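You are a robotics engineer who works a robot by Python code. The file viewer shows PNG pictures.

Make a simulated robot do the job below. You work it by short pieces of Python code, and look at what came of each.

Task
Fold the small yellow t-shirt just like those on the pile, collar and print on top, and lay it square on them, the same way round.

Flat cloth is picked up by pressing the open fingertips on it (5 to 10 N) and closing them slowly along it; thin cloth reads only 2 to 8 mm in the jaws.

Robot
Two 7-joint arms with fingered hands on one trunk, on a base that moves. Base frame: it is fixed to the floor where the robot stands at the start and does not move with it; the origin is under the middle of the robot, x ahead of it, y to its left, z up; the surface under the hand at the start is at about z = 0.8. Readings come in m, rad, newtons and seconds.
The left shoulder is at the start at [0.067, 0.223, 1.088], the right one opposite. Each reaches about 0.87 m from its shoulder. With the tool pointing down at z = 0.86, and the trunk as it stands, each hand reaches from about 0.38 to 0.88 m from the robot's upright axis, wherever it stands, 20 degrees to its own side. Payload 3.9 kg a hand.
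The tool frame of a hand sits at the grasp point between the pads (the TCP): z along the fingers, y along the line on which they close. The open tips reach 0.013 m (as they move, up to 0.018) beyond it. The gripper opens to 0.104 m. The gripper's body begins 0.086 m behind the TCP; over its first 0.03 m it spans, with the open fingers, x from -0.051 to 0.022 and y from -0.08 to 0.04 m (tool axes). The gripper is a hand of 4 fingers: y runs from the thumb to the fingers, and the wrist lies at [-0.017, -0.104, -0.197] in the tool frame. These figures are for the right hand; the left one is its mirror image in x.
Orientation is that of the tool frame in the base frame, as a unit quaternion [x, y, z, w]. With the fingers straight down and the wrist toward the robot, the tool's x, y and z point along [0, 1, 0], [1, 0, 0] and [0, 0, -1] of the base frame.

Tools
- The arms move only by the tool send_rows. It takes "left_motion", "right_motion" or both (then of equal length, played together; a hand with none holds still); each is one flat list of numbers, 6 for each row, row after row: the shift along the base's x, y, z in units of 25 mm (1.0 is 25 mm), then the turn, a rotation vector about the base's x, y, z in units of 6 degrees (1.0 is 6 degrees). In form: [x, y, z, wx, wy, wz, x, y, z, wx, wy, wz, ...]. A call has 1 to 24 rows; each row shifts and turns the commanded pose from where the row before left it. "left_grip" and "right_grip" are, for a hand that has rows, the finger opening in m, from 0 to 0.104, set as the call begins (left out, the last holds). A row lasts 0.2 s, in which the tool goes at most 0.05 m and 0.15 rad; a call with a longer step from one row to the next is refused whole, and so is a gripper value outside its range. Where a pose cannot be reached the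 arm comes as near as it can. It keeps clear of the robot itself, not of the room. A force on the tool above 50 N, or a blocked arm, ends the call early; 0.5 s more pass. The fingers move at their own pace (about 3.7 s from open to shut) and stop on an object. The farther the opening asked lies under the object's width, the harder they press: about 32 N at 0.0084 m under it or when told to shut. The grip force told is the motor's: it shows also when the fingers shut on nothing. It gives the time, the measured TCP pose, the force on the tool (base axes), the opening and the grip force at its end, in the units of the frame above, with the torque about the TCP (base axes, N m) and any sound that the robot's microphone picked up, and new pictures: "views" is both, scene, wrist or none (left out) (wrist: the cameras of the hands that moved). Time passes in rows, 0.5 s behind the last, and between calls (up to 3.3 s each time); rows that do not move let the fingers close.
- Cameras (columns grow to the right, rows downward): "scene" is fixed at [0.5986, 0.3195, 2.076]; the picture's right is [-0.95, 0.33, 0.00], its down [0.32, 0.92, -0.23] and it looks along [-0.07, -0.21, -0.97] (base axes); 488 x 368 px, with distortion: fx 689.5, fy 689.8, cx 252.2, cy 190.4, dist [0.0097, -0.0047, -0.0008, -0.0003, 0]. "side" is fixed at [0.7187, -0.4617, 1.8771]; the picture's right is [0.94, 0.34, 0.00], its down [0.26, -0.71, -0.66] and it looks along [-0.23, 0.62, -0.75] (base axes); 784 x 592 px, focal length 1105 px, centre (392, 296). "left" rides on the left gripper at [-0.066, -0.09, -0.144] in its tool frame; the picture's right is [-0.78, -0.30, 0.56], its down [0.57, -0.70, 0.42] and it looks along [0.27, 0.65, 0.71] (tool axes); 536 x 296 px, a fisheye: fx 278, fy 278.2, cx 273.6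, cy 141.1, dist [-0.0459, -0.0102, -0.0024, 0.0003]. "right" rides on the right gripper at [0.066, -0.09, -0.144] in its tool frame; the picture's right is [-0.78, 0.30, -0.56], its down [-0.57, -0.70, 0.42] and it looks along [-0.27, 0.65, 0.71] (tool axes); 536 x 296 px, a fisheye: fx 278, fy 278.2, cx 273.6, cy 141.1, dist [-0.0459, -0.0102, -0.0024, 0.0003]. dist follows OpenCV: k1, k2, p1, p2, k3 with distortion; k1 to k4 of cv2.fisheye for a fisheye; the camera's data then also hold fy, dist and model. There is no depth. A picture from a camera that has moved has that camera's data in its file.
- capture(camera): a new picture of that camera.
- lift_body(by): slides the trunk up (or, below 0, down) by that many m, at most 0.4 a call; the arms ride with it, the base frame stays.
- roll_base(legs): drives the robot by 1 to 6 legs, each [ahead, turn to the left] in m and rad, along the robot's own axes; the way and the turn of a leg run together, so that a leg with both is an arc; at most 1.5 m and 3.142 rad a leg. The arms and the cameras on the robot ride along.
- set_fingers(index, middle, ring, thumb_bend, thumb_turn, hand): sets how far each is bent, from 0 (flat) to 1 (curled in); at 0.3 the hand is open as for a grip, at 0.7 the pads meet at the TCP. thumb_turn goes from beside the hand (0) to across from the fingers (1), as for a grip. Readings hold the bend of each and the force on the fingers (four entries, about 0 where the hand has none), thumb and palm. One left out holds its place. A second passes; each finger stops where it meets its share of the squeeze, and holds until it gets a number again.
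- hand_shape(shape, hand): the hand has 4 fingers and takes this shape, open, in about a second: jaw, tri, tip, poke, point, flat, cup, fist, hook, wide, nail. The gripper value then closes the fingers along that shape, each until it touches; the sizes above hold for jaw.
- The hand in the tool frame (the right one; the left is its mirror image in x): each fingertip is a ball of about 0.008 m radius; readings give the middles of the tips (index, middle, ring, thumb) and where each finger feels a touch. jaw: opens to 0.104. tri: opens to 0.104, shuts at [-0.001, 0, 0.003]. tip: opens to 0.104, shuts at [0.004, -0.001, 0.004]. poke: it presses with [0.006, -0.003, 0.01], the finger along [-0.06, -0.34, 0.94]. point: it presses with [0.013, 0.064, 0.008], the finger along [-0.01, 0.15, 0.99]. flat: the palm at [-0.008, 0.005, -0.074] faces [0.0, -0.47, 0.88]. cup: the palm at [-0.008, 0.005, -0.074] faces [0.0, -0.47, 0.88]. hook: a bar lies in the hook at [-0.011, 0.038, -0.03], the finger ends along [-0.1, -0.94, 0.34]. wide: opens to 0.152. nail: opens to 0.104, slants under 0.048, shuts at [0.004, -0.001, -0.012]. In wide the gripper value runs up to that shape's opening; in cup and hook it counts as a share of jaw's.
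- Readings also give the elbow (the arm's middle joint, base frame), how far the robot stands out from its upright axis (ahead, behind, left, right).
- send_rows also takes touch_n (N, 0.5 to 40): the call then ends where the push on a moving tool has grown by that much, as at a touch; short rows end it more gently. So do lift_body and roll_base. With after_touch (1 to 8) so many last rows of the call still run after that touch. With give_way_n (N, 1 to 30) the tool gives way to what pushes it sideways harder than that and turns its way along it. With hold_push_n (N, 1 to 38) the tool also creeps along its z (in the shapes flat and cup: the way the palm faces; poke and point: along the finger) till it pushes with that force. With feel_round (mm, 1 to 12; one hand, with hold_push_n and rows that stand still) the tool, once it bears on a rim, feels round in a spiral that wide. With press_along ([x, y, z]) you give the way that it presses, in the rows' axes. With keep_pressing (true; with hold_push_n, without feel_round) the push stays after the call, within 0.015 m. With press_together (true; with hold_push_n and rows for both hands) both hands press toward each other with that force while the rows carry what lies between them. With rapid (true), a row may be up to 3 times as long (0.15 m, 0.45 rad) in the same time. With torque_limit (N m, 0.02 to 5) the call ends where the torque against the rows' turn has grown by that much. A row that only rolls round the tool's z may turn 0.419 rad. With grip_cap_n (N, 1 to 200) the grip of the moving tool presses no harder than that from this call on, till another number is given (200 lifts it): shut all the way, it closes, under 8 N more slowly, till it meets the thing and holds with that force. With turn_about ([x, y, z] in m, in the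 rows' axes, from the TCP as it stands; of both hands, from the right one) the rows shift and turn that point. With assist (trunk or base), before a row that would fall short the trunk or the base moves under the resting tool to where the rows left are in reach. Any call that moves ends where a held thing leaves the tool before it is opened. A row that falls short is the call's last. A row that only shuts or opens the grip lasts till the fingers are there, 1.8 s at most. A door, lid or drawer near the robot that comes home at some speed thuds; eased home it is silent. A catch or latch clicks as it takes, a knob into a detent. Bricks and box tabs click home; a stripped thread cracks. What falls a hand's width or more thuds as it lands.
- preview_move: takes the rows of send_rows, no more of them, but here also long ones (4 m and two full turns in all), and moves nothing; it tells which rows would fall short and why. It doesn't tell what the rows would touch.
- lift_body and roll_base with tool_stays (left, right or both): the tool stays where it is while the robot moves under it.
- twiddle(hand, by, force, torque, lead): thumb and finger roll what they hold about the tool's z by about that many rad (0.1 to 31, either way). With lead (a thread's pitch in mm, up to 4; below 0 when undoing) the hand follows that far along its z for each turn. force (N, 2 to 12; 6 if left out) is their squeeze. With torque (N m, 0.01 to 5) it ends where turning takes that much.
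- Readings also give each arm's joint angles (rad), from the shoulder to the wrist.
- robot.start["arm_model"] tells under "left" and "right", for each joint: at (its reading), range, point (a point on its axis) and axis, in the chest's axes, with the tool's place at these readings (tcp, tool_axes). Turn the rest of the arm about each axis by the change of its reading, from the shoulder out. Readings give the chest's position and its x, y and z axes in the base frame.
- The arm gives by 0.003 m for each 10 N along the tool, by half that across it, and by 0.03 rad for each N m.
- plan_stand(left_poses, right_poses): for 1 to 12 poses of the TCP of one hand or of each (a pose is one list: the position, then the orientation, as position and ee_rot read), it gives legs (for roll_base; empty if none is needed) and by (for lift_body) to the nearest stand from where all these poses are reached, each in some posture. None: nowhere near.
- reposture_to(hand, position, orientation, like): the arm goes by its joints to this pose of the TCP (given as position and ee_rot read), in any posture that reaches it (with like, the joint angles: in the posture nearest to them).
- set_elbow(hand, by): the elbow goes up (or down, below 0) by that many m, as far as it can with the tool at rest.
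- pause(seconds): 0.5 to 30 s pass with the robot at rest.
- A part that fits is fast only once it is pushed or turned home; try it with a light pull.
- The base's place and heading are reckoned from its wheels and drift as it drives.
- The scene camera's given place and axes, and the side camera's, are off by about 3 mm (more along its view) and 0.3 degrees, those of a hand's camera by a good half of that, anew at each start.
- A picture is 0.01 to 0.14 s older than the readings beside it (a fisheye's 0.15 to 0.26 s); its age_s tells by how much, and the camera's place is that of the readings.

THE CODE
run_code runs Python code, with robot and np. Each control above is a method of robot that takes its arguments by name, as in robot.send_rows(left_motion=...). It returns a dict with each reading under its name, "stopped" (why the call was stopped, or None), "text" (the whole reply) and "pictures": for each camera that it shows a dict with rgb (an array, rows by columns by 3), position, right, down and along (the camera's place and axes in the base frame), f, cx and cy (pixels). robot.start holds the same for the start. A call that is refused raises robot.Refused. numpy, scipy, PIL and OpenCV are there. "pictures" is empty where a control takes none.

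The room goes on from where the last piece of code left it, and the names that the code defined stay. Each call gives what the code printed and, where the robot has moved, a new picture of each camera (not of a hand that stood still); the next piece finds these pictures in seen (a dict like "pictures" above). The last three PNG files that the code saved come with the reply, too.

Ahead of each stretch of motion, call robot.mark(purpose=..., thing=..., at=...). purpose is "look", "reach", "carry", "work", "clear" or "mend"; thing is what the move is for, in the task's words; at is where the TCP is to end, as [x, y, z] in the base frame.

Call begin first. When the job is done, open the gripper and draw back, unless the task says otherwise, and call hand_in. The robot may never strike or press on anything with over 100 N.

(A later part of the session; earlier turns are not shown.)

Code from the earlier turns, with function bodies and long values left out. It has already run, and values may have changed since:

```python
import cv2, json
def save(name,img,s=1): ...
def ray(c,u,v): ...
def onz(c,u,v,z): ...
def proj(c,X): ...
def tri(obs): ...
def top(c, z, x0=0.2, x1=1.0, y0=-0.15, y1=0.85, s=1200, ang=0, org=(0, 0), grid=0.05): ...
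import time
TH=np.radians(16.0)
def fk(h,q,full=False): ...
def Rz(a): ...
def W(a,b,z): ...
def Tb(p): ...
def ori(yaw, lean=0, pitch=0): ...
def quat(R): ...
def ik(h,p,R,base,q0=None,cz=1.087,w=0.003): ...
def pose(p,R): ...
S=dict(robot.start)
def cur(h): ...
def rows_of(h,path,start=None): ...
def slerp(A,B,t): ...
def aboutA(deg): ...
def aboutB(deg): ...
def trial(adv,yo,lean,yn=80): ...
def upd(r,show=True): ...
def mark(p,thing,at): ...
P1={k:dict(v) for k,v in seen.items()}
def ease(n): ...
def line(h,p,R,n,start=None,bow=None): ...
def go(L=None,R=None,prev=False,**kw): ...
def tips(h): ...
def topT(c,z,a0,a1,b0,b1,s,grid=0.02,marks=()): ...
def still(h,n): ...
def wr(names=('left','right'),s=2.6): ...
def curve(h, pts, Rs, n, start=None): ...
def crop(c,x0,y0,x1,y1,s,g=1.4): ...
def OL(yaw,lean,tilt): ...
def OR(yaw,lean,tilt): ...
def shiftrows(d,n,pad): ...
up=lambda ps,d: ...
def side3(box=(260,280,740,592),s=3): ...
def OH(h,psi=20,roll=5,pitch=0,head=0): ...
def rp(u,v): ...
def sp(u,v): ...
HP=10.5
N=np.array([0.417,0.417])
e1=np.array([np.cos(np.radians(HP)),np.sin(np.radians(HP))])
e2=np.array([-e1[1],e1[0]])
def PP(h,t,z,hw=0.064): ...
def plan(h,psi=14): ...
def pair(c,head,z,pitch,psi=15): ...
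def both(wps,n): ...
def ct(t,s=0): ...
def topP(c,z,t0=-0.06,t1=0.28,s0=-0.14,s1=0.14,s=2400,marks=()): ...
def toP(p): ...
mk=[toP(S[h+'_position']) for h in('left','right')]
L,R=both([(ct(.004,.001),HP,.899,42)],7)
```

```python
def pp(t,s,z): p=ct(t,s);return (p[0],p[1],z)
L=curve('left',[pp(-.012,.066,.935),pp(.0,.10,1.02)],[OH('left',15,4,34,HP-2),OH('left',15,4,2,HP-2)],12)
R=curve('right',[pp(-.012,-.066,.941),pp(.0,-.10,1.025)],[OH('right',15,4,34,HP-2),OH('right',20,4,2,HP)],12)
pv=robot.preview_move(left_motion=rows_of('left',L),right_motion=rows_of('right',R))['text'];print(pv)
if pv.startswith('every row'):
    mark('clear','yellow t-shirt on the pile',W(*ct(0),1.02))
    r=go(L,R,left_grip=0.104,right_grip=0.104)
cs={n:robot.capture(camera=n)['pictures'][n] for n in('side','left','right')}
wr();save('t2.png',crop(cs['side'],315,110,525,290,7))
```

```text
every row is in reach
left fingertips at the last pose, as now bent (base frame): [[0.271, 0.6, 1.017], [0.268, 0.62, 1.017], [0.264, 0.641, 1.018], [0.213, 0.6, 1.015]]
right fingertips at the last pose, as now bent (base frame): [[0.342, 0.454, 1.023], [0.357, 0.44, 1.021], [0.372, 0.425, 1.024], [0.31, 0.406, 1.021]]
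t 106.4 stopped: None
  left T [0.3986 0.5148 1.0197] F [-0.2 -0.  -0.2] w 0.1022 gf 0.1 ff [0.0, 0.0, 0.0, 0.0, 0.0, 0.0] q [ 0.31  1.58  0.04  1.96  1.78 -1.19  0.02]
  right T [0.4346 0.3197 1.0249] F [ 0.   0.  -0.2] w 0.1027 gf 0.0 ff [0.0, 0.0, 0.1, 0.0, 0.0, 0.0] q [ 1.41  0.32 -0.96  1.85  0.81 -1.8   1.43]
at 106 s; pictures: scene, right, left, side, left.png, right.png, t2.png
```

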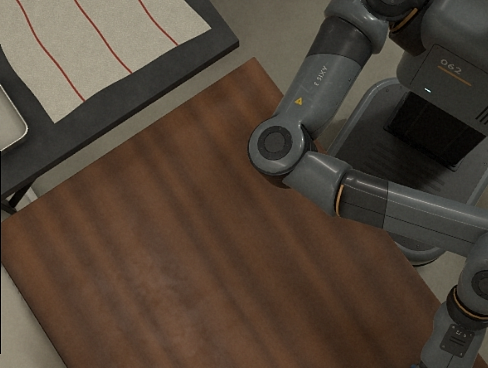

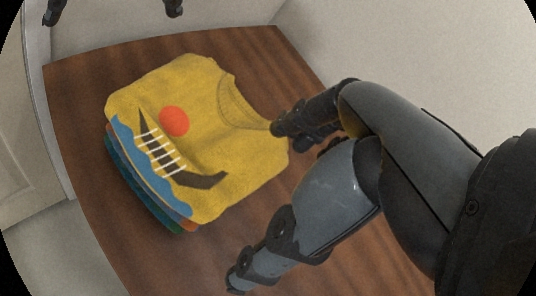

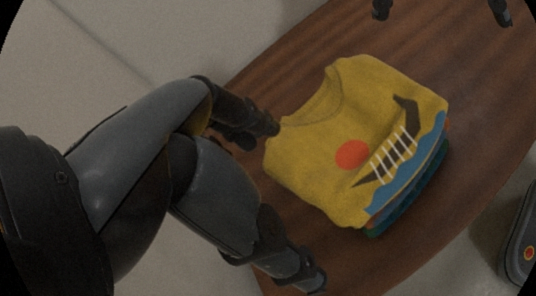

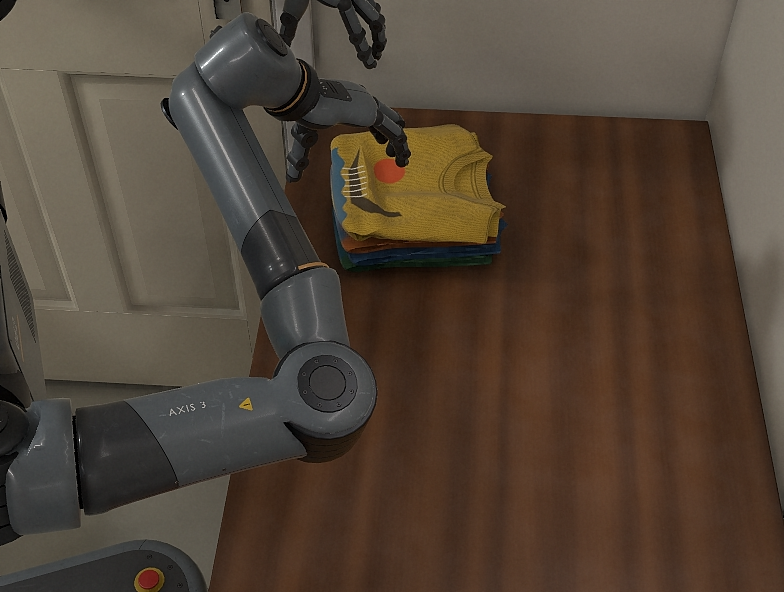

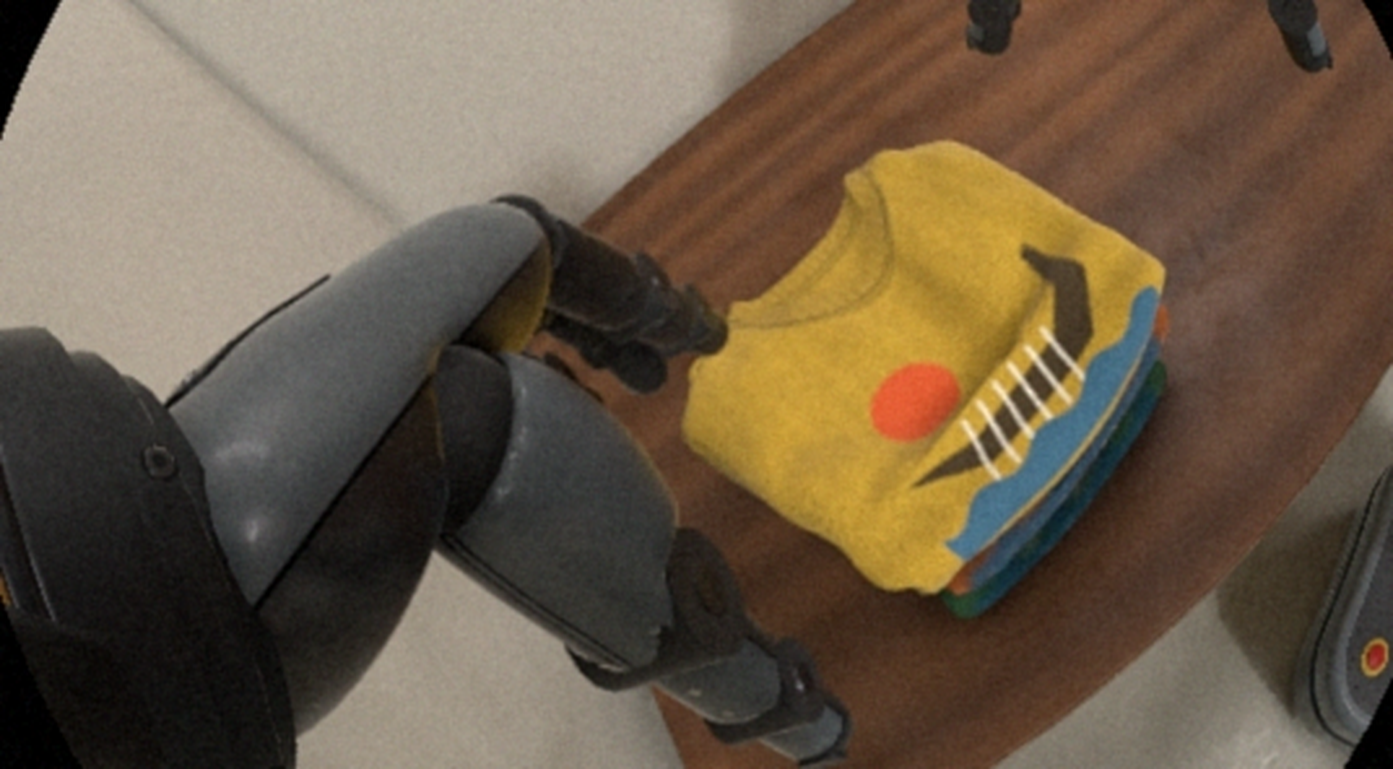

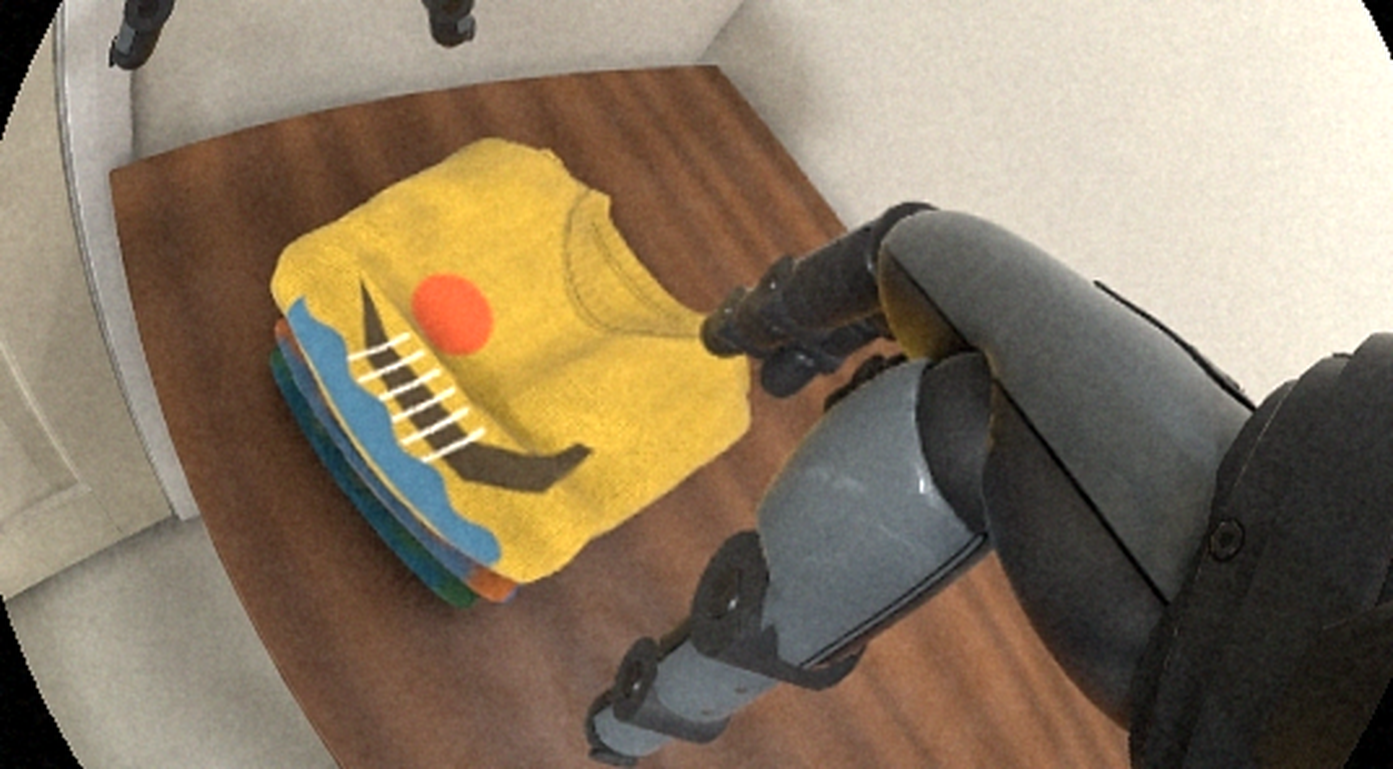

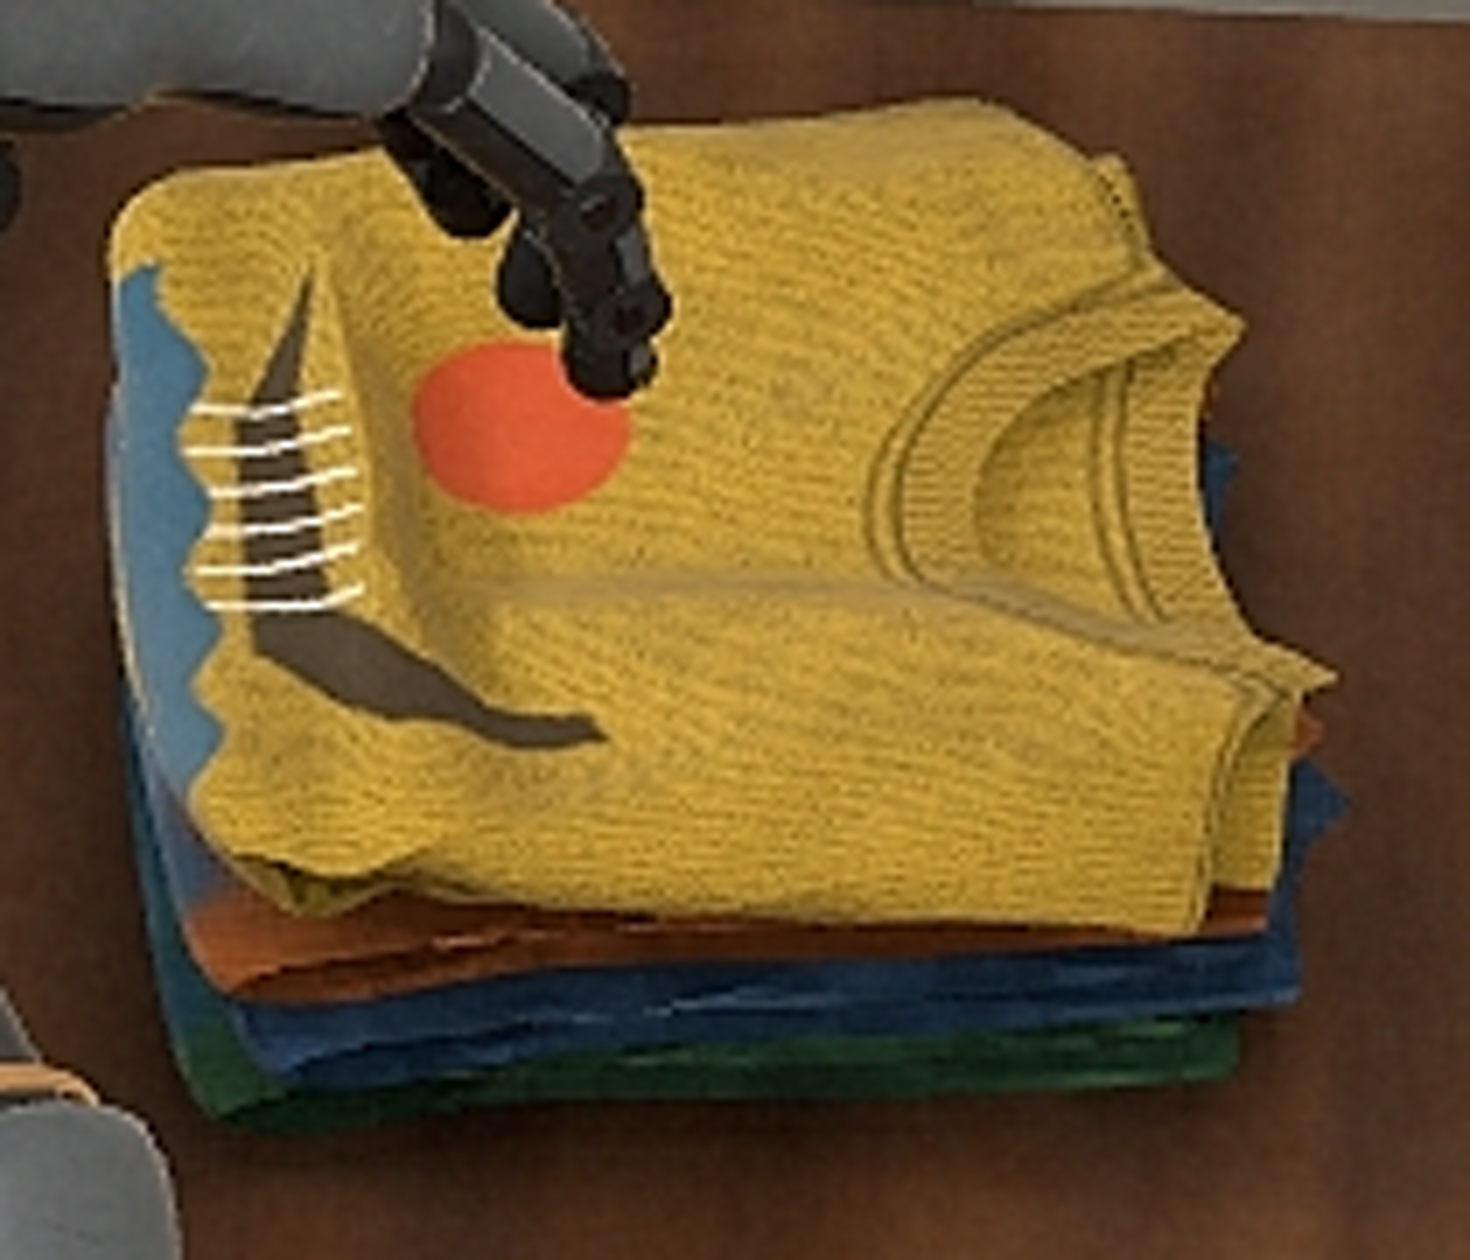

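```python
def S7(u,v): return (cs['side'],315+(u+.5)/7-.5,110+(v+.5)/7-.5)
def H(h,u,v): return (cs[h],(u+.5)/2.6-.5,(v+.5)/2.6-.5)
F={'sun':((520,425),(915,402),(452,315)),'stern':((315,262),(914,487),(361,279)),'prow':((605,738),(1024,250),(591,451)),'oar1':((340,395),(964,421),(410,334)),'oar6':((362,590),(1043,328),(484,431)),
'waveLcrest':((157,263),(946,546),(304,297)),'collarL':((1245,322),(735,303),(609,197)),'collarR':((1337,678),(846,178),None),'collarbottom':((868,500),(858,305),(575,300)),'hemL':((1115,157),None,(551,150)),'shoulderR':((1195,930),(950,141),(750,425))}
for k,(s_,l_,r_) in F.items():
    o=[S7(*s_)]+([H('left',*l_)] if l_ else [])+([H('right',*r_)] if r_ else [])
    X,e=tri(o);print(k,toP(X).round(3),e)
save('t1.png',np.hstack([topP(cs['left'],0.88),topP(cs['right'],0.885)]))
```

```text
sun [0.07  0.028 0.881] [0.0038, 0.0047, 0.0042]
stern [0.032 0.059 0.898] [0.0052, 0.0056, 0.0044]
prow [ 0.076 -0.065  0.888] [0.0029, 0.0047, 0.0034]
oar1 [0.036 0.024 0.897] [0.0035, 0.0046, 0.0043]
oar6 [ 0.035 -0.031  0.897] [0.0032, 0.0043, 0.0038]
waveLcrest [0.004 0.067 0.895] [0.0039, 0.0044, 0.0035]
collarL [0.214 0.047 0.875] [0.0038, 0.0074, 0.0069]
collarR [ 0.213 -0.061  0.88 ] [0.0034, 0.0034]
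collarbottom [0.136 0.003 0.878] [0.0013, 0.0027, 0.0032]
hemL [0.201 0.1   0.877] [0.0018, 0.0018]
shoulderR [ 0.176 -0.114  0.875] [0.0039, 0.0076, 0.0065]
at 106 s; pictures: t1.png
```

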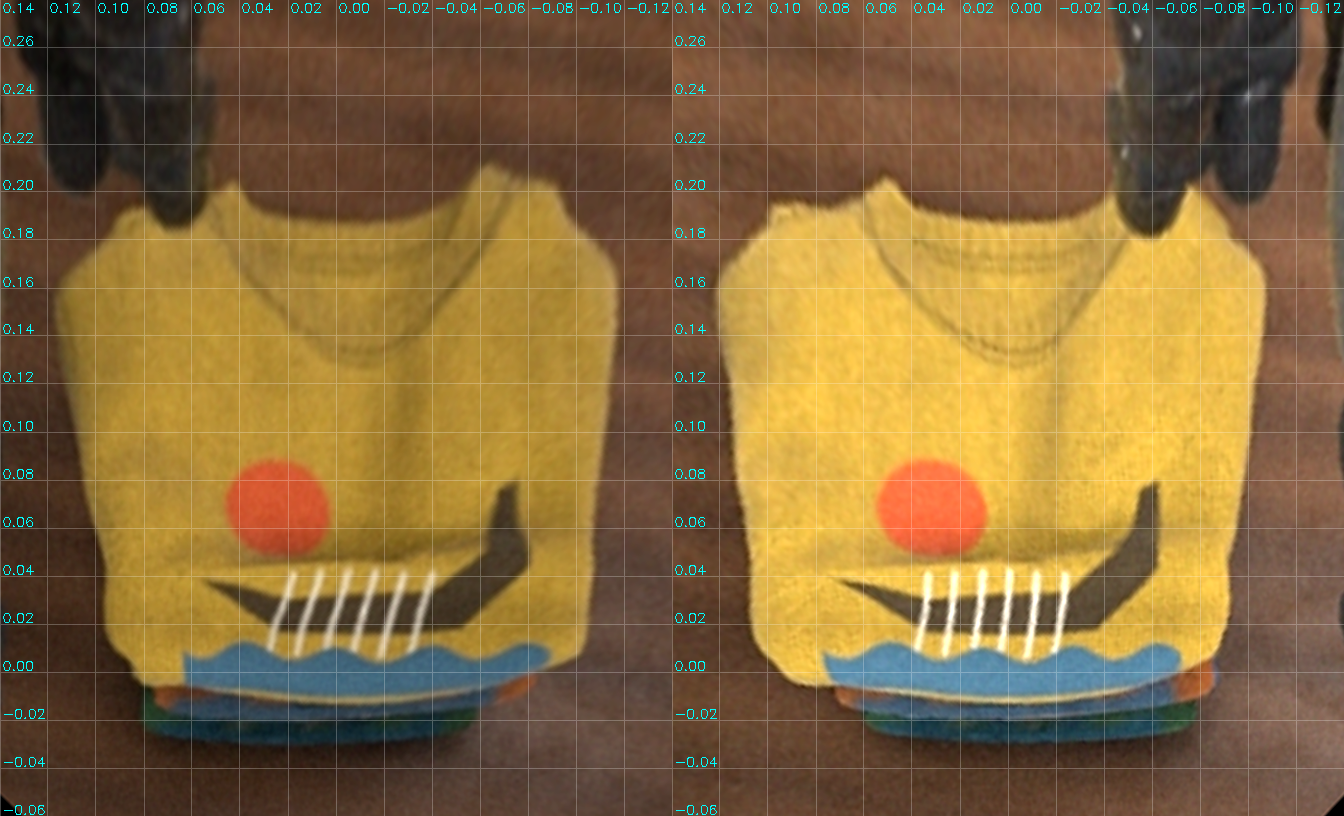

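```python
import shutil,os,importlib.util
print([shutil.which(x) for x in('gcc','cc','g++','clang')], os.cpu_count(), importlib.util.find_spec('numba'))
P5=dict(cs)
def ud(c,center,size,s=1100,g=1.4,up=(0,0,1)):
    # undistorted upright virtual view from the camera's place toward a point
    o=np.array(c['position']);z=np.array(center)-o;d=np.linalg.norm(z);z/=d;x=np.cross(z,up);x/=np.linalg.norm(x);y=np.cross(z,x)
    u,v=np.meshgrid(np.linspace(-size/2,size/2,s),np.linspace(-size*.36,size*.36,int(s*.72)))
    X=np.array(center)+u.reshape(-1,1)*x+v.reshape(-1,1)*y
    uv=proj(c,X).reshape(*u.shape,2).astype(np.float32)
    return np.clip(cv2.remap(np.ascontiguousarray(c['rgb']),uv[...,0],uv[...,1],cv2.INTER_CUBIC)*g,0,255).astype(np.uint8)
C=W(*ct(.1),.87)
save('t1.png',ud(cs['left'],C,.32,g=1.7));save('t2.png',ud(cs['right'],C,.32,g=1.3));save('t3.png',ud(cs['side'],C,.32,g=1.5))
```

```text
[None, None, None, None] 2 None
at 106 s; pictures: t1.png, t2.png, t3.png
```

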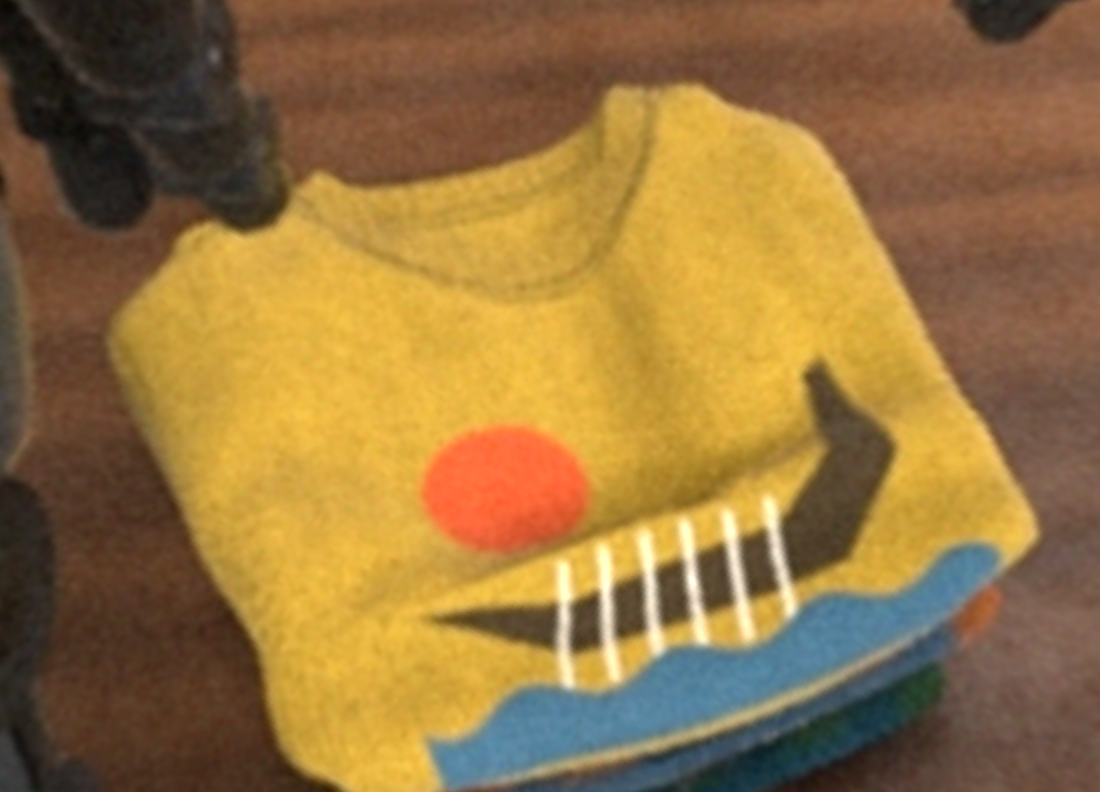

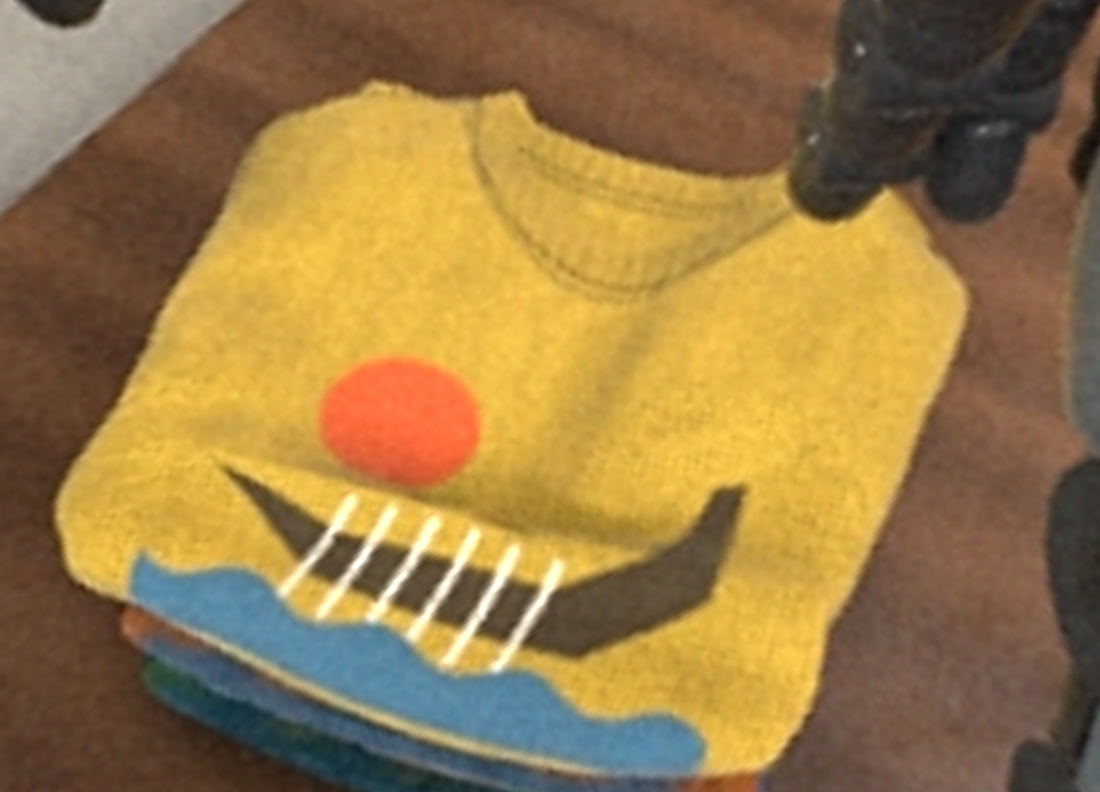

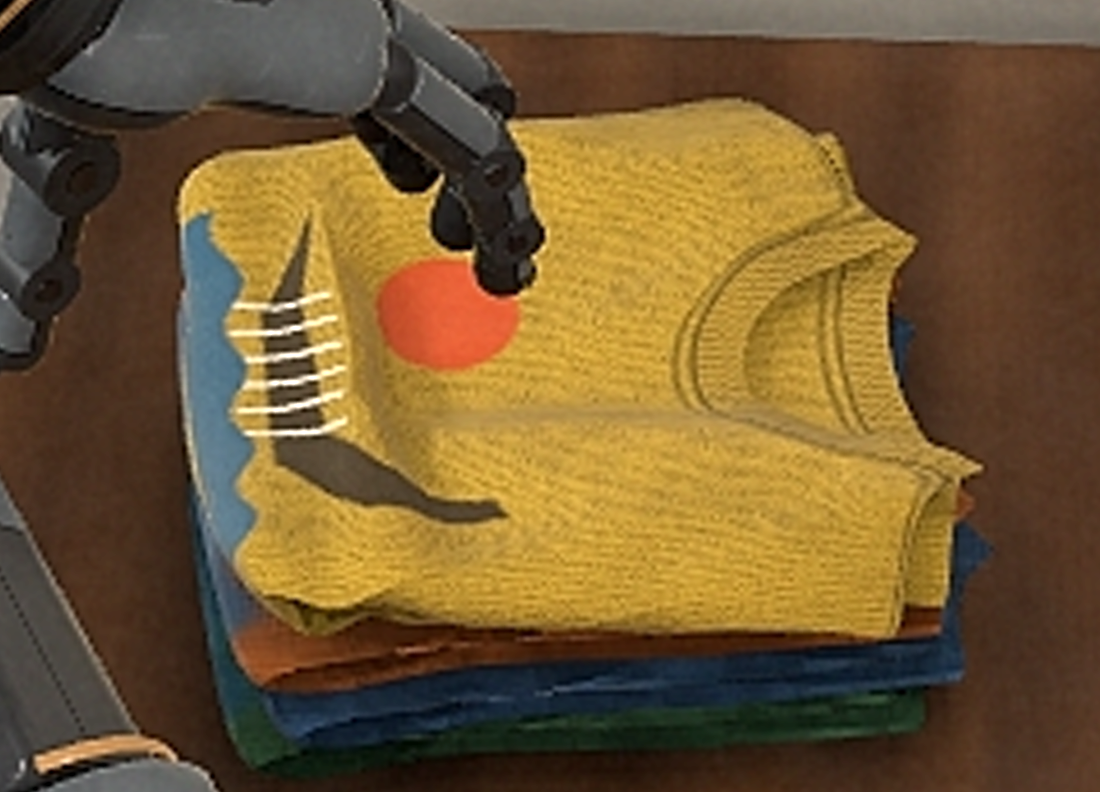

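```python
def sim2d(stages,ell=0.012,mu=0.5,muf=1.0,x0=None,snap=None,dt=2.5e-4):
    ds=0.003;th=0.004;g=9.81;m=ds;B=ell**3*g;EA=12.;kc=m*900.**2
    if x0 is None:
        r=0.006;pts=[(s,2*r+th/2) for s in np.arange(0,0.111,ds)];c=pts[-1][0]
        n=int(round(np.pi*r/ds));pts+=[(c+r*np.sin(a),r+th/2+r*np.cos(a)) for a in np.arange(1,n+1)*np.pi/n]
        pts+=[(c-ds*i,th/2) for i in range(1,36)];x=np.array(pts)
    else: x=x0.copy()
    n=len(x);v=np.zeros_like(x);I,J=np.meshgrid(np.arange(n),np.arange(n-1),indexing='ij');far=(np.abs(I-J-.5)>3)
    out=[];k=0
    def fric(f,idx,nr,N,vr,mu_,sh=1):
        t=np.c_[-nr[:,1],nr[:,0]];vt=(vr*t).sum(1);vn=(vr*nr).sum(1)
        N=np.maximum(N-m*300*vn,0)
        return nr*N[:,None]-t*np.clip(vt*m/dt*0.25*sh,-mu_*N,mu_*N)[:,None]
    for T,p0,p1,dirv in stages:
        ns=int(T/dt)
        for it in range(ns):
            f=np.zeros_like(x);f[:,1]-=m*g
            e=np.diff(x,axis=0);L=np.linalg.norm(e,axis=1);u=e/L[:,None]
            F=(EA*(L/ds-1)+0.5*(np.diff(v,axis=0)*u).sum(1))[:,None]*u;f[:-1]+=F;f[1:]-=F
            an=np.arctan2(u[:,1],u[:,0]);da=(np.diff(np.r_[0,an])+np.pi)%(2*np.pi)-np.pi;M=np.r_[B*da/ds,0]
            q=((M[1:]-M[:-1])/L)[:,None]*np.c_[-u[:,1],u[:,0]];f[1:]+=q;f[:-1]-=q
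            if k%20==0:
                D=np.linalg.norm(x[:,None]-(x[:-1]+e/2)[None],axis=2);pi,pj=np.nonzero(far&(D<0.008))
            k+=1
            if len(pi):
                a=np.clip(((x[pi]-x[pj])*e[pj]).sum(1)/L[pj]**2,0,1);d=x[pi]-x[pj]-a[:,None]*e[pj];dn=np.linalg.norm(d,axis=1);s=(dn<th)&(a>0)&(a<1)
                if s.any():
                    i,j,a=pi[s],pj[s],a[s][:,None];Fc=fric(f,i,d[s]/dn[s,None],0.5*kc*(th-dn[s]),v[i]-(1-a)*v[j]-a*v[j+1],mu,.5)
                    np.add.at(f,i,Fc);np.add.at(f,j,-(1-a)*Fc);np.add.at(f,j+1,-a*Fc)
            caps=[((-1,-.006),(.094,-.006),.006,np.zeros(2),mu),((-1,-.022),(.080,-.022),.010,np.zeros(2),mu)]
            if p0 is not None:
                w=(np.array(p1)-p0)/T;p=np.array(p0)+w*it*dt;caps.append((p,p+np.array(dirv),.008,w,muf))
            for A,Bb,R,w,mu_ in caps:
                A=np.array(A);E=np.array(Bb)-A;a=np.clip((x-A)@E/(E@E),0,1);d=x-A-a[:,None]*E;dn=np.linalg.norm(d,axis=1);s=dn<R+th/2
                if s.any(): f[s]+=fric(f,s,d[s]/dn[s,None],kc*(R+th/2-dn[s]),v[s]-w,mu_)
            v+=dt*(f/m-12*v);v[0,0]=0;x+=dt*v
        out.append(x.copy())
    return out
def draw(runs,name):
    Wd,Hh=360,170;im=np.full((Hh*len(runs),Wd*4,3),255,np.uint8)
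    for r_,(lab,xs) in enumerate(runs):
        for c_,x in enumerate(xs[-4:]):
            T=lambda p:(int(c_*Wd+10+p[0]*2400),int(r_*Hh+110-p[1]*2400))
            cv2.line(im,T((0,-.006)),T((.094,-.006)),(200,200,120),28);cv2.line(im,T((.09,-.02)),T((.09,.04)),(255,0,0),1)
            cv2.polylines(im,[np.array([T(p) for p in x])],False,(0,0,0),3)
            cv2.putText(im,'%s %.3f'%(lab,x[:,0].max()+.002),(c_*Wd+10,r_*Hh+14),0,.45,(0,0,200),1)
    save(name,im)
t0=time.time();runs=[]
base=sim2d([(0.8,None,None,None)])[-1];print(time.time()-t0,base[:,0].max())
V=(0,.08)
strokes={'push':[(.8,(.130,-.002),(.101,-.002),V),(.4,(.101,-.002),(.101,-.002),V),(.5,(.101,-.002),(.13,-.002),V),(.8,None,None,None)],
'roll45':[(.8,(.130,0),(.101,-.03),V),(.4,(.101,-.03),(.101,-.045),V),(.5,(.101,-.045),(.13,-.045),V),(.8,None,None,None)],
'poke':[(.8,(.130,.004),(.10,.008),(.05,0)),(.8,(.10,.008),(.07,.009),(.05,0)),(.5,None,None,None),(.8,None,None,None)]}
for k_,st in strokes.items(): runs.append((k_,sim2d(st,x0=base)))
draw(runs,'t1.png');print(time.time()-t0)
```

```text
0.8016464710235596 0.11370628524644048
9.822923421859741
at 106 s; pictures: t1.png
```

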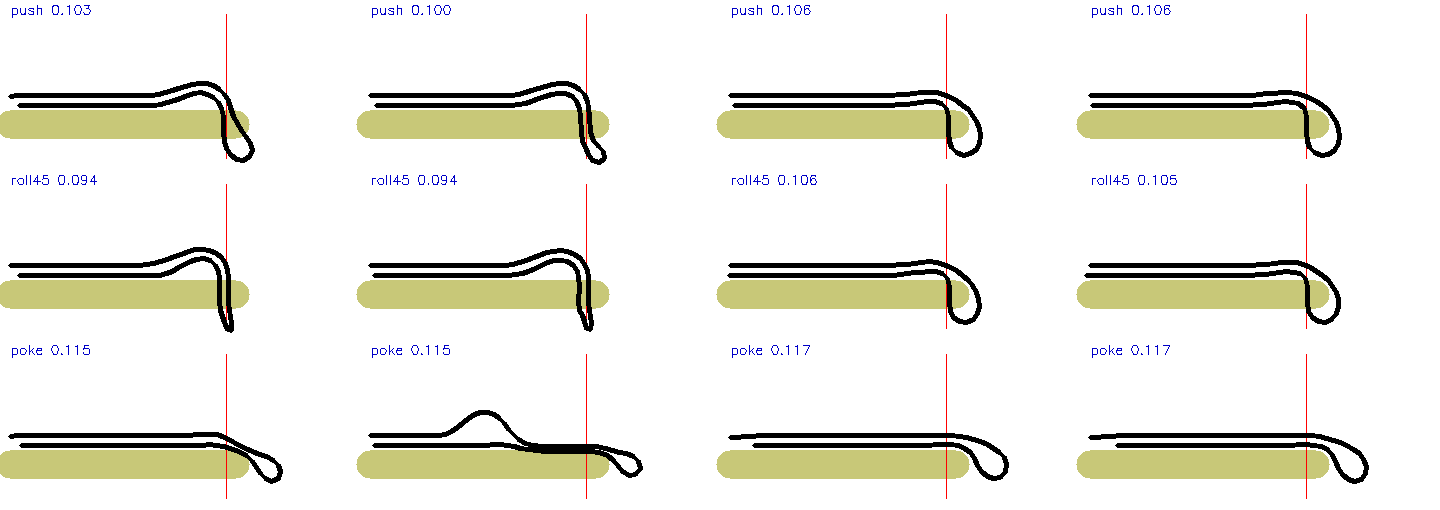

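```python
t0=time.time();runs=[]
for ell in (0.012,0.018):
    base=sim2d([(0.8,None,None,None)],ell=ell)[-1];print(ell,base[:,0].max())
    Hh=(.05,-.01)
    strokes={'under':[(.6,(.118,-.035),(.112,.0),Hh),(.5,(.112,.0),(.098,.012),Hh),(.8,(.098,.012),(.06,.012),Hh),(.01,(.06,.012),(.06,.012),Hh),(.9,None,None,None)],
    'under+back':[(.6,(.118,-.035),(.112,.0),Hh),(.5,(.112,.0),(.098,.012),Hh),(.8,(.098,.012),(.06,.012),Hh),(.8,(.06,.012),(.125,.012),Hh),(.9,None,None,None)],
    'wall in, up':[(.6,(.13,.010),(.085,.010),(0,.08)),(.5,(.085,.010),(.08,.010),(0,.08)),(.5,(.08,.010),(.13,.010),(0,.08)),(.9,None,None,None)]}
    for k_,st in strokes.items(): runs.append((k_,sim2d(st,x0=base,ell=ell)))
draw(runs,'t1.png');print(time.time()-t0)
```

```text
0.012 0.11370628524644048
0.018 0.11258688642179725
20.311347723007202
at 106 s; pictures: t1.png
```

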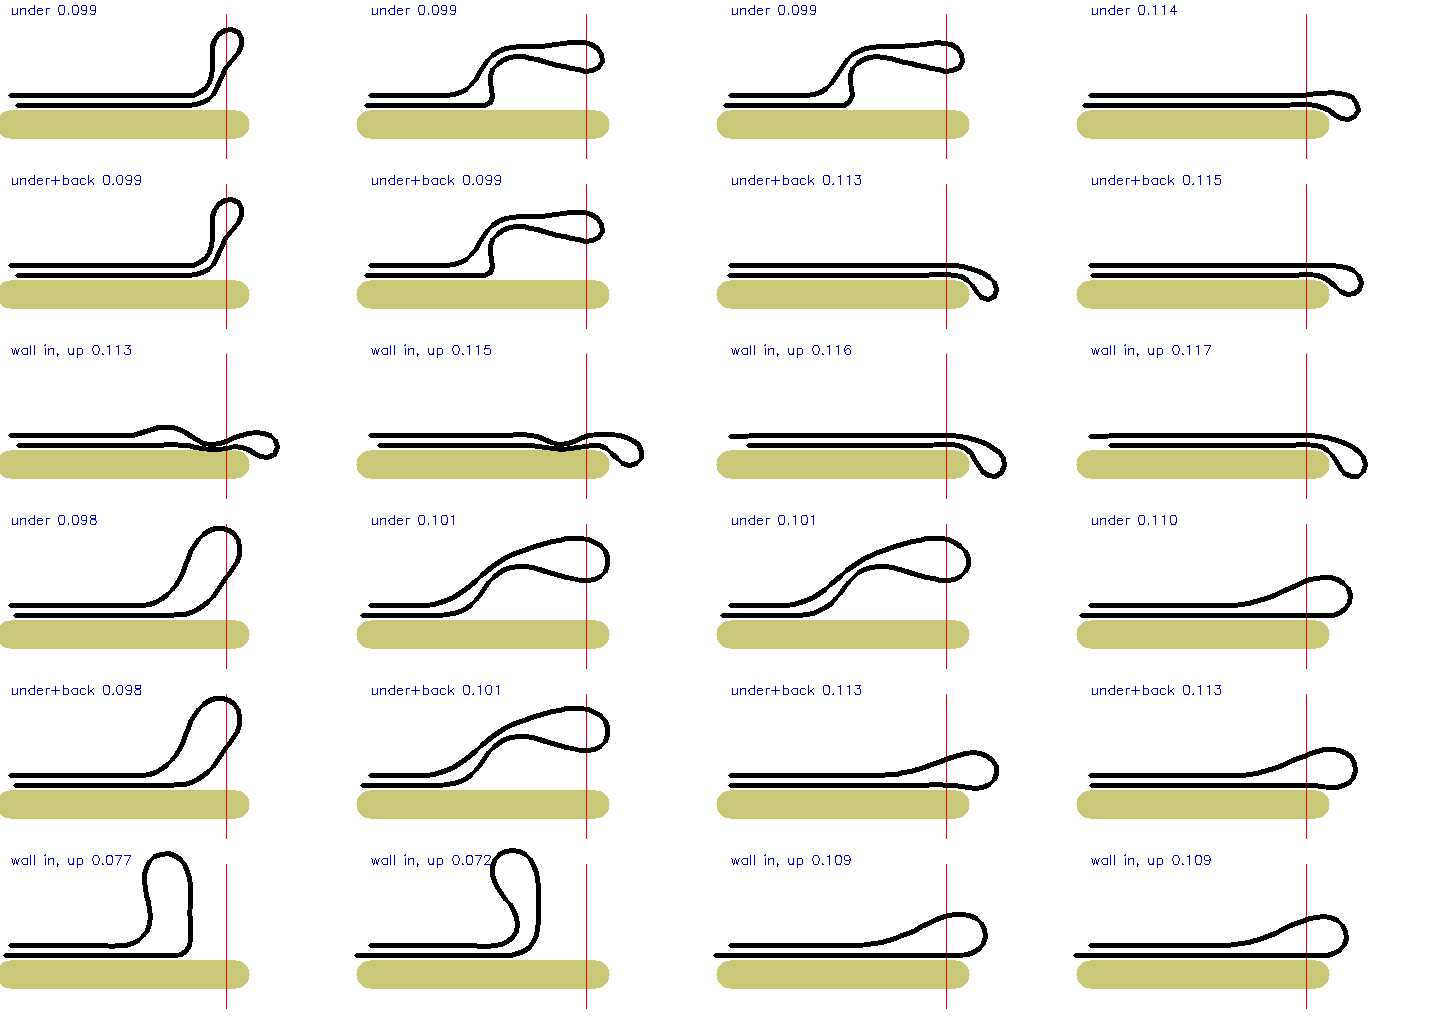

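```python
# camera poses at the hang beyond the pile, rebuilt from the told hand poses
def camat(h,p,R):
    c=dict(P5[h]);p0,Q0=cur(h);D=R@Q0.T
    c['position']=p+D@(np.array(c['position'])-p0)
    for k in('right','down','along'): c[k]=D@np.array(c[k])
    return c
cl=camat('left',W(.6709,.5213,1.0667),OH('left',15,4,38,HP-2));cr=camat('right',W(.6918,.41,1.0732),OH('right',15,4,38,HP-2));sdc=P5['side']
def at_t(c,u,v,t):
    o,d=ray(c,u,v);n=W(e1[0],e1[1],0);o0=W(*ct(t),0);return toP(o+d*((o0-o)@n)/(d@n)).round(3)
print('right cam, left outer corner',[at_t(cr,88/2.6,415/2.6,t) for t in(.26,.28,.30,.32)])
print('right cam, left hem corner',[at_t(cr,68/2.6,580/2.6,t) for t in(.22,.24,.26)])
print('left cam, right hem corner',[at_t(cl,1335/2.6,560/2.6,t) for t in(.24,.26,.28)])
for nm,(u,v) in {'collar half right corner':(995,650),'hem right':(850,678),'hem left flute':(730,418)}.items():
    print(nm,[toP(onz(sdc,260+u/3,v/3,z)).round(3) for z in(.87,.885,.90)])
```

```text
right cam, left outer corner [array([0.26 , 0.117, 0.927]), array([0.28 , 0.134, 0.903]), array([0.3  , 0.15 , 0.878]), array([0.32 , 0.167, 0.853])]
right cam, left hem corner [array([0.22 , 0.072, 0.905]), array([0.24 , 0.087, 0.869]), array([0.26 , 0.102, 0.832])]
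left cam, right hem corner [array([ 0.24 , -0.084,  0.872]), array([ 0.26 , -0.1  ,  0.837]), array([ 0.28 , -0.116,  0.803])]
collar half right corner [array([ 0.326, -0.079,  0.87 ]), array([ 0.321, -0.094,  0.885]), array([ 0.315, -0.108,  0.9  ])]
hem right [array([ 0.261, -0.089,  0.87 ]), array([ 0.256, -0.103,  0.885]), array([ 0.251, -0.118,  0.9  ])]
hem left flute [array([0.24 , 0.085, 0.87 ]), array([0.236, 0.068, 0.885]), array([0.232, 0.051, 0.9  ])]
at 106 s; pictures: none, as the robot has not moved
```

```python
src=r'''
import numpy as np,sys,pickle,time
from scipy.spatial import cKDTree
class Cloth:
    def __init__(s,ell=0.014,G=2.0,mu=0.5,cL=0.098,cR=0.092,ds=0.009):
        s.ds=ds;s.mu=mu;s.B=ell**3*9.81;s.th=0.004
        us=np.arange(-29,30)*ds;vs=np.arange(0,50)*ds;U,V=np.meshgrid(us,vs,indexing='ij');A=np.abs(U)
        topv=np.where(A<0.06,0.437,0.445-(A-0.06)*0.47)
        slv=(V>=0.262-(A-0.166)*0.3)&((A-0.203)*0.84-(V-0.251)*0.54<=0.002)
        m=(V<=topv)&((A<=0.167)|slv)
        idx=-np.ones(U.shape,int);idx[m]=np.arange(m.sum());s.idx=idx;s.uv=np.c_[U[m],V[m]];n=s.n=m.sum()
        def sh(i,j):
            P=np.pad(idx,2,constant_values=-1);return P[2+i:2+i+idx.shape[0],2+j:2+j+idx.shape[1]][m]
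        me=np.arange(n);E=[];K=[];L=[]
        for (i,j),k in(((1,0),50.),((0,1),50.),((1,1),G),((1,-1),G)):
            o=sh(i,j);ok=o>=0;E.append(np.c_[me[ok],o[ok]]);K.append(np.full(ok.sum(),k/ds**2));L.append(np.full(ok.sum(),ds*np.hypot(i,j)))
        s.E=np.vstack(E);s.K=np.concatenate(K);s.L=np.concatenate(L)
        import scipy.sparse as sp
        ne=len(s.E);s.D=sp.csr_matrix((np.r_[-np.ones(ne),np.ones(ne)],(np.r_[np.arange(ne),np.arange(ne)],np.r_[s.E[:,0],s.E[:,1]])),shape=(ne,n));s.DT=s.D.T.tocsr()
        Q=0
        for offs,w,c in((((-1,0),(0,0),(1,0)),(1,-2,1),1),(((0,-1),(0,0),(0,1)),(1,-2,1),1),(((0,0),(1,0),(0,1),(1,1)),(1,-1,-1,1),2)):
            o=np.array([sh(*x) for x in offs]);ok=(o>=0).all(0);o=o[:,ok];r=np.tile(np.arange(ok.sum()),len(w))
            M=sp.csr_matrix((np.repeat(w,ok.sum()).astype(float),(r,o.ravel())),shape=(ok.sum(),n));Q=Q+c*M.T@M
        s.Q=(Q*s.B/ds**4).tocsr()
        f=lambda o:np.where(o>=0,o,me);s.nb=[f(sh(1,0)),f(sh(-1,0)),f(sh(0,1)),f(sh(0,-1))]
        u,v=s.uv.T;x=np.zeros((n,3));x[:,1]=v;top=0.0145
        for sg,c,zf in((1,cL,0.0025),(-1,cR,0.0085)):
            r=(top-zf)/2;a=sg*u;k=a>=0;q=np.clip((a-(c-np.pi*r/2))/r,0,np.pi)
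            x[k,0]=sg*(np.minimum(a,c-np.pi*r/2)+r*np.sin(q)-np.maximum(a-(c+np.pi*r/2),0))[k];x[k,2]=(zf+r+r*np.cos(q))[k]
        s.x=x;s.v=np.zeros_like(x);s.pins=[];s.pile=None;s.k=0
    def run(s,T,mot=None,dt=4e-4,damp=5.):
        x,v=s.x,s.v;kc=700.**2;th=s.th;N=int(T/dt)
        for it in range(N):
            e=s.D@x;L=np.sqrt((e*e).sum(1));u=e/L[:,None]
            F=s.K*(L-s.L)+ s.K*1.2e-4*((s.D@v)*u).sum(1)
            f=-(s.DT@(F[:,None]*u))-s.Q@x;f[:,2]-=9.81
            if it%15==0:
                p=cKDTree(x).query_pairs(0.0105,output_type='ndarray');d=s.uv[p[:,0]]-s.uv[p[:,1]];p=p[(d*d).sum(1)>0.0205**2];pi,pj=p.T
            if it%3==0:
                nr=np.cross(x[s.nb[0]]-x[s.nb[1]],x[s.nb[2]]-x[s.nb[3]]);nr/=np.sqrt((nr*nr).sum(1))[:,None]+1e-12
                a,b=nr[pi],nr[pj];nn=a+b*np.sign((a*b).sum(1))[:,None];nn/=np.sqrt((nn*nn).sum(1))[:,None]+1e-12
            if len(pi):
                d=x[pi]-x[pj];h=(d*nn).sum(1);lat=np.sqrt(np.maximum((d*d).sum(1)-h*h,0));w=np.clip(1-lat/0.009,0,1);k=(np.abs(h)<th)&(w>0)
                i,j,w=pi[k],pj[k],w[k];n_=nn[k]*np.sign(h[k])[:,None];vr=v[i]-v[j];vn=(vr*n_).sum(1);vt=vr-vn[:,None]*n_
                Nn=np.maximum(kc*(th-np.abs(h[k]))-200*vn,0)*w;sp_=np.sqrt((vt*vt).sum(1))+1e-9
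                Fc=n_*Nn[:,None]-vt*(np.minimum(s.mu*Nn,0.2*w*sp_/dt)/sp_)[:,None]
                for c in range(3): f[:,c]+=np.bincount(i,Fc[:,c],s.n)-np.bincount(j,Fc[:,c],s.n)
            v+=dt*(f-damp*v)
            def wall(dist,n_,mu):
                k=dist<0.002
                if k.any():
                    n_=n_[k] if n_.ndim>1 else n_[None];vn=(v[k]*n_).sum(1);dv=np.maximum((0.002-dist[k])*0.2/dt-vn,0);vt=v[k]-vn[:,None]*n_;sp_=np.sqrt((vt*vt).sum(1))+1e-9
                    v[k]+=n_*dv[:,None]-vt*np.minimum(1,mu*dv/sp_)[:,None]
            wall(x[:,2],np.array([0,0,1.]),0.35)
            if s.pile is not None:
                d=x-np.clip(x,*s.pile);dn=np.sqrt((d*d).sum(1))+1e-9;wall(dn-0.012,d/dn[:,None],0.6)
            if mot is not None:
                t=(it+1)/N;t=t*t*(3-2*t)
                for q,(ids,loc) in enumerate(s.pins):
                    p,R=mot(q,t);v[ids]=(p+loc@R.T-x[ids])/dt
            x+=dt*v
    def pin(s,ids,p,R=np.eye(3)): s.pins.append((ids,(s.x[ids]-p)@R))
    def widths(s):
        o=[]
        for lo,hi in((0,.04),(.19,.25),(.29,.33),(.36,.45)):
            k=(s.uv[:,1]>=lo)&(s.uv[:,1]<=hi);o.append((round(s.x[k,0].min(),3),round(s.x[k,0].max(),3)))
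        return [(float(a),float(b)) for a,b in o]
def Rx(a): c,s=np.cos(np.radians(a)),np.sin(np.radians(a));return np.array([[1,0,0],[0,c,-s],[0,s,c]])
def Ry(a): c,s=np.cos(np.radians(a)),np.sin(np.radians(a));return np.array([[c,0,s],[0,1,0],[-s,0,c]])
def grab(c,sp,vm=0.216,hw=0.012):
    c.pins=[];P=[]
    for sg in(1,-1):
        ids=np.nonzero((np.abs(c.uv[:,1]-vm)<0.005)&(np.abs(c.x[:,0]-sg*sp)<hw))[0];p=c.x[ids].mean(0);c.pin(ids,p);P.append(p)
    return P
'''
open('mycloth.py','w').write(src)
import importlib,sys;sys.path.insert(0,'.');import mycloth;importlib.reload(mycloth);from mycloth import *
def view(states,name):
    Wd=340;im=np.full((Wd*2,Wd*len(states),3),255,np.uint8)
    for k,(lab,c,x,ax) in enumerate(states):
        cen=(x.max(0)+x.min(0))/2
        col=np.where(c.uv[:,:1]>.1,[[220,30,30]],np.where(c.uv[:,:1]<-.095,[[30,30,220]],[[190,170,40]]))
        for row,sel in enumerate((c.uv[:,1]>=.216,c.uv[:,1]<=.216)):
            for i in np.argsort(col[:,1])[::-1]:
                if sel[i]: cv2.circle(im,(int(k*Wd+Wd/2+x[i,0]*1200),int(row*Wd+Wd/2-(x[i,ax]-cen[ax])*1200)),2,tuple(int(a) for a in col[i]),-1)
            for s_ in(-.092,.092): cv2.line(im,(int(k*Wd+Wd/2+s_*1200),row*Wd+20),(int(k*Wd+Wd/2+s_*1200),row*Wd+Wd),(0,160,0),1)
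        cv2.putText(im,lab,(k*Wd+5,14),0,.45,(0,0,0),1)
    save(name,im)
import copy
t0=time.time();c0=Cloth();c0.run(0.5);print(c0.n,c0.widths(),time.time()-t0)
st=[]
for sp_ in(0.058,0.038):
    c=copy.deepcopy(c0);Pp=grab(c,sp_)
    c.run(2.0,lambda q,t:(Pp[q]+[0,0,.27*t],np.eye(3)));c.run(1.0,lambda q,t:(Pp[q]+[0,0,.27],np.eye(3)))
    print(sp_,c.widths(),time.time()-t0);st.append(('pinch %.3f'%sp_,c,c.x.copy(),2))
view(st,'t1.png')
```

```text
1989 [(-0.092, 0.096), (-0.092, 0.096), (-0.092, 0.097), (-0.092, 0.097)] 1.402287483215332
0.058 [(-0.085, 0.087), (-0.091, 0.095), (-0.096, 0.099), (-0.11, 0.109)] 7.747972249984741
0.038 [(-0.074, 0.067), (-0.08, 0.075), (-0.086, 0.087), (-0.091, 0.083)] 15.603802919387817
at 106 s; pictures: t1.png
```

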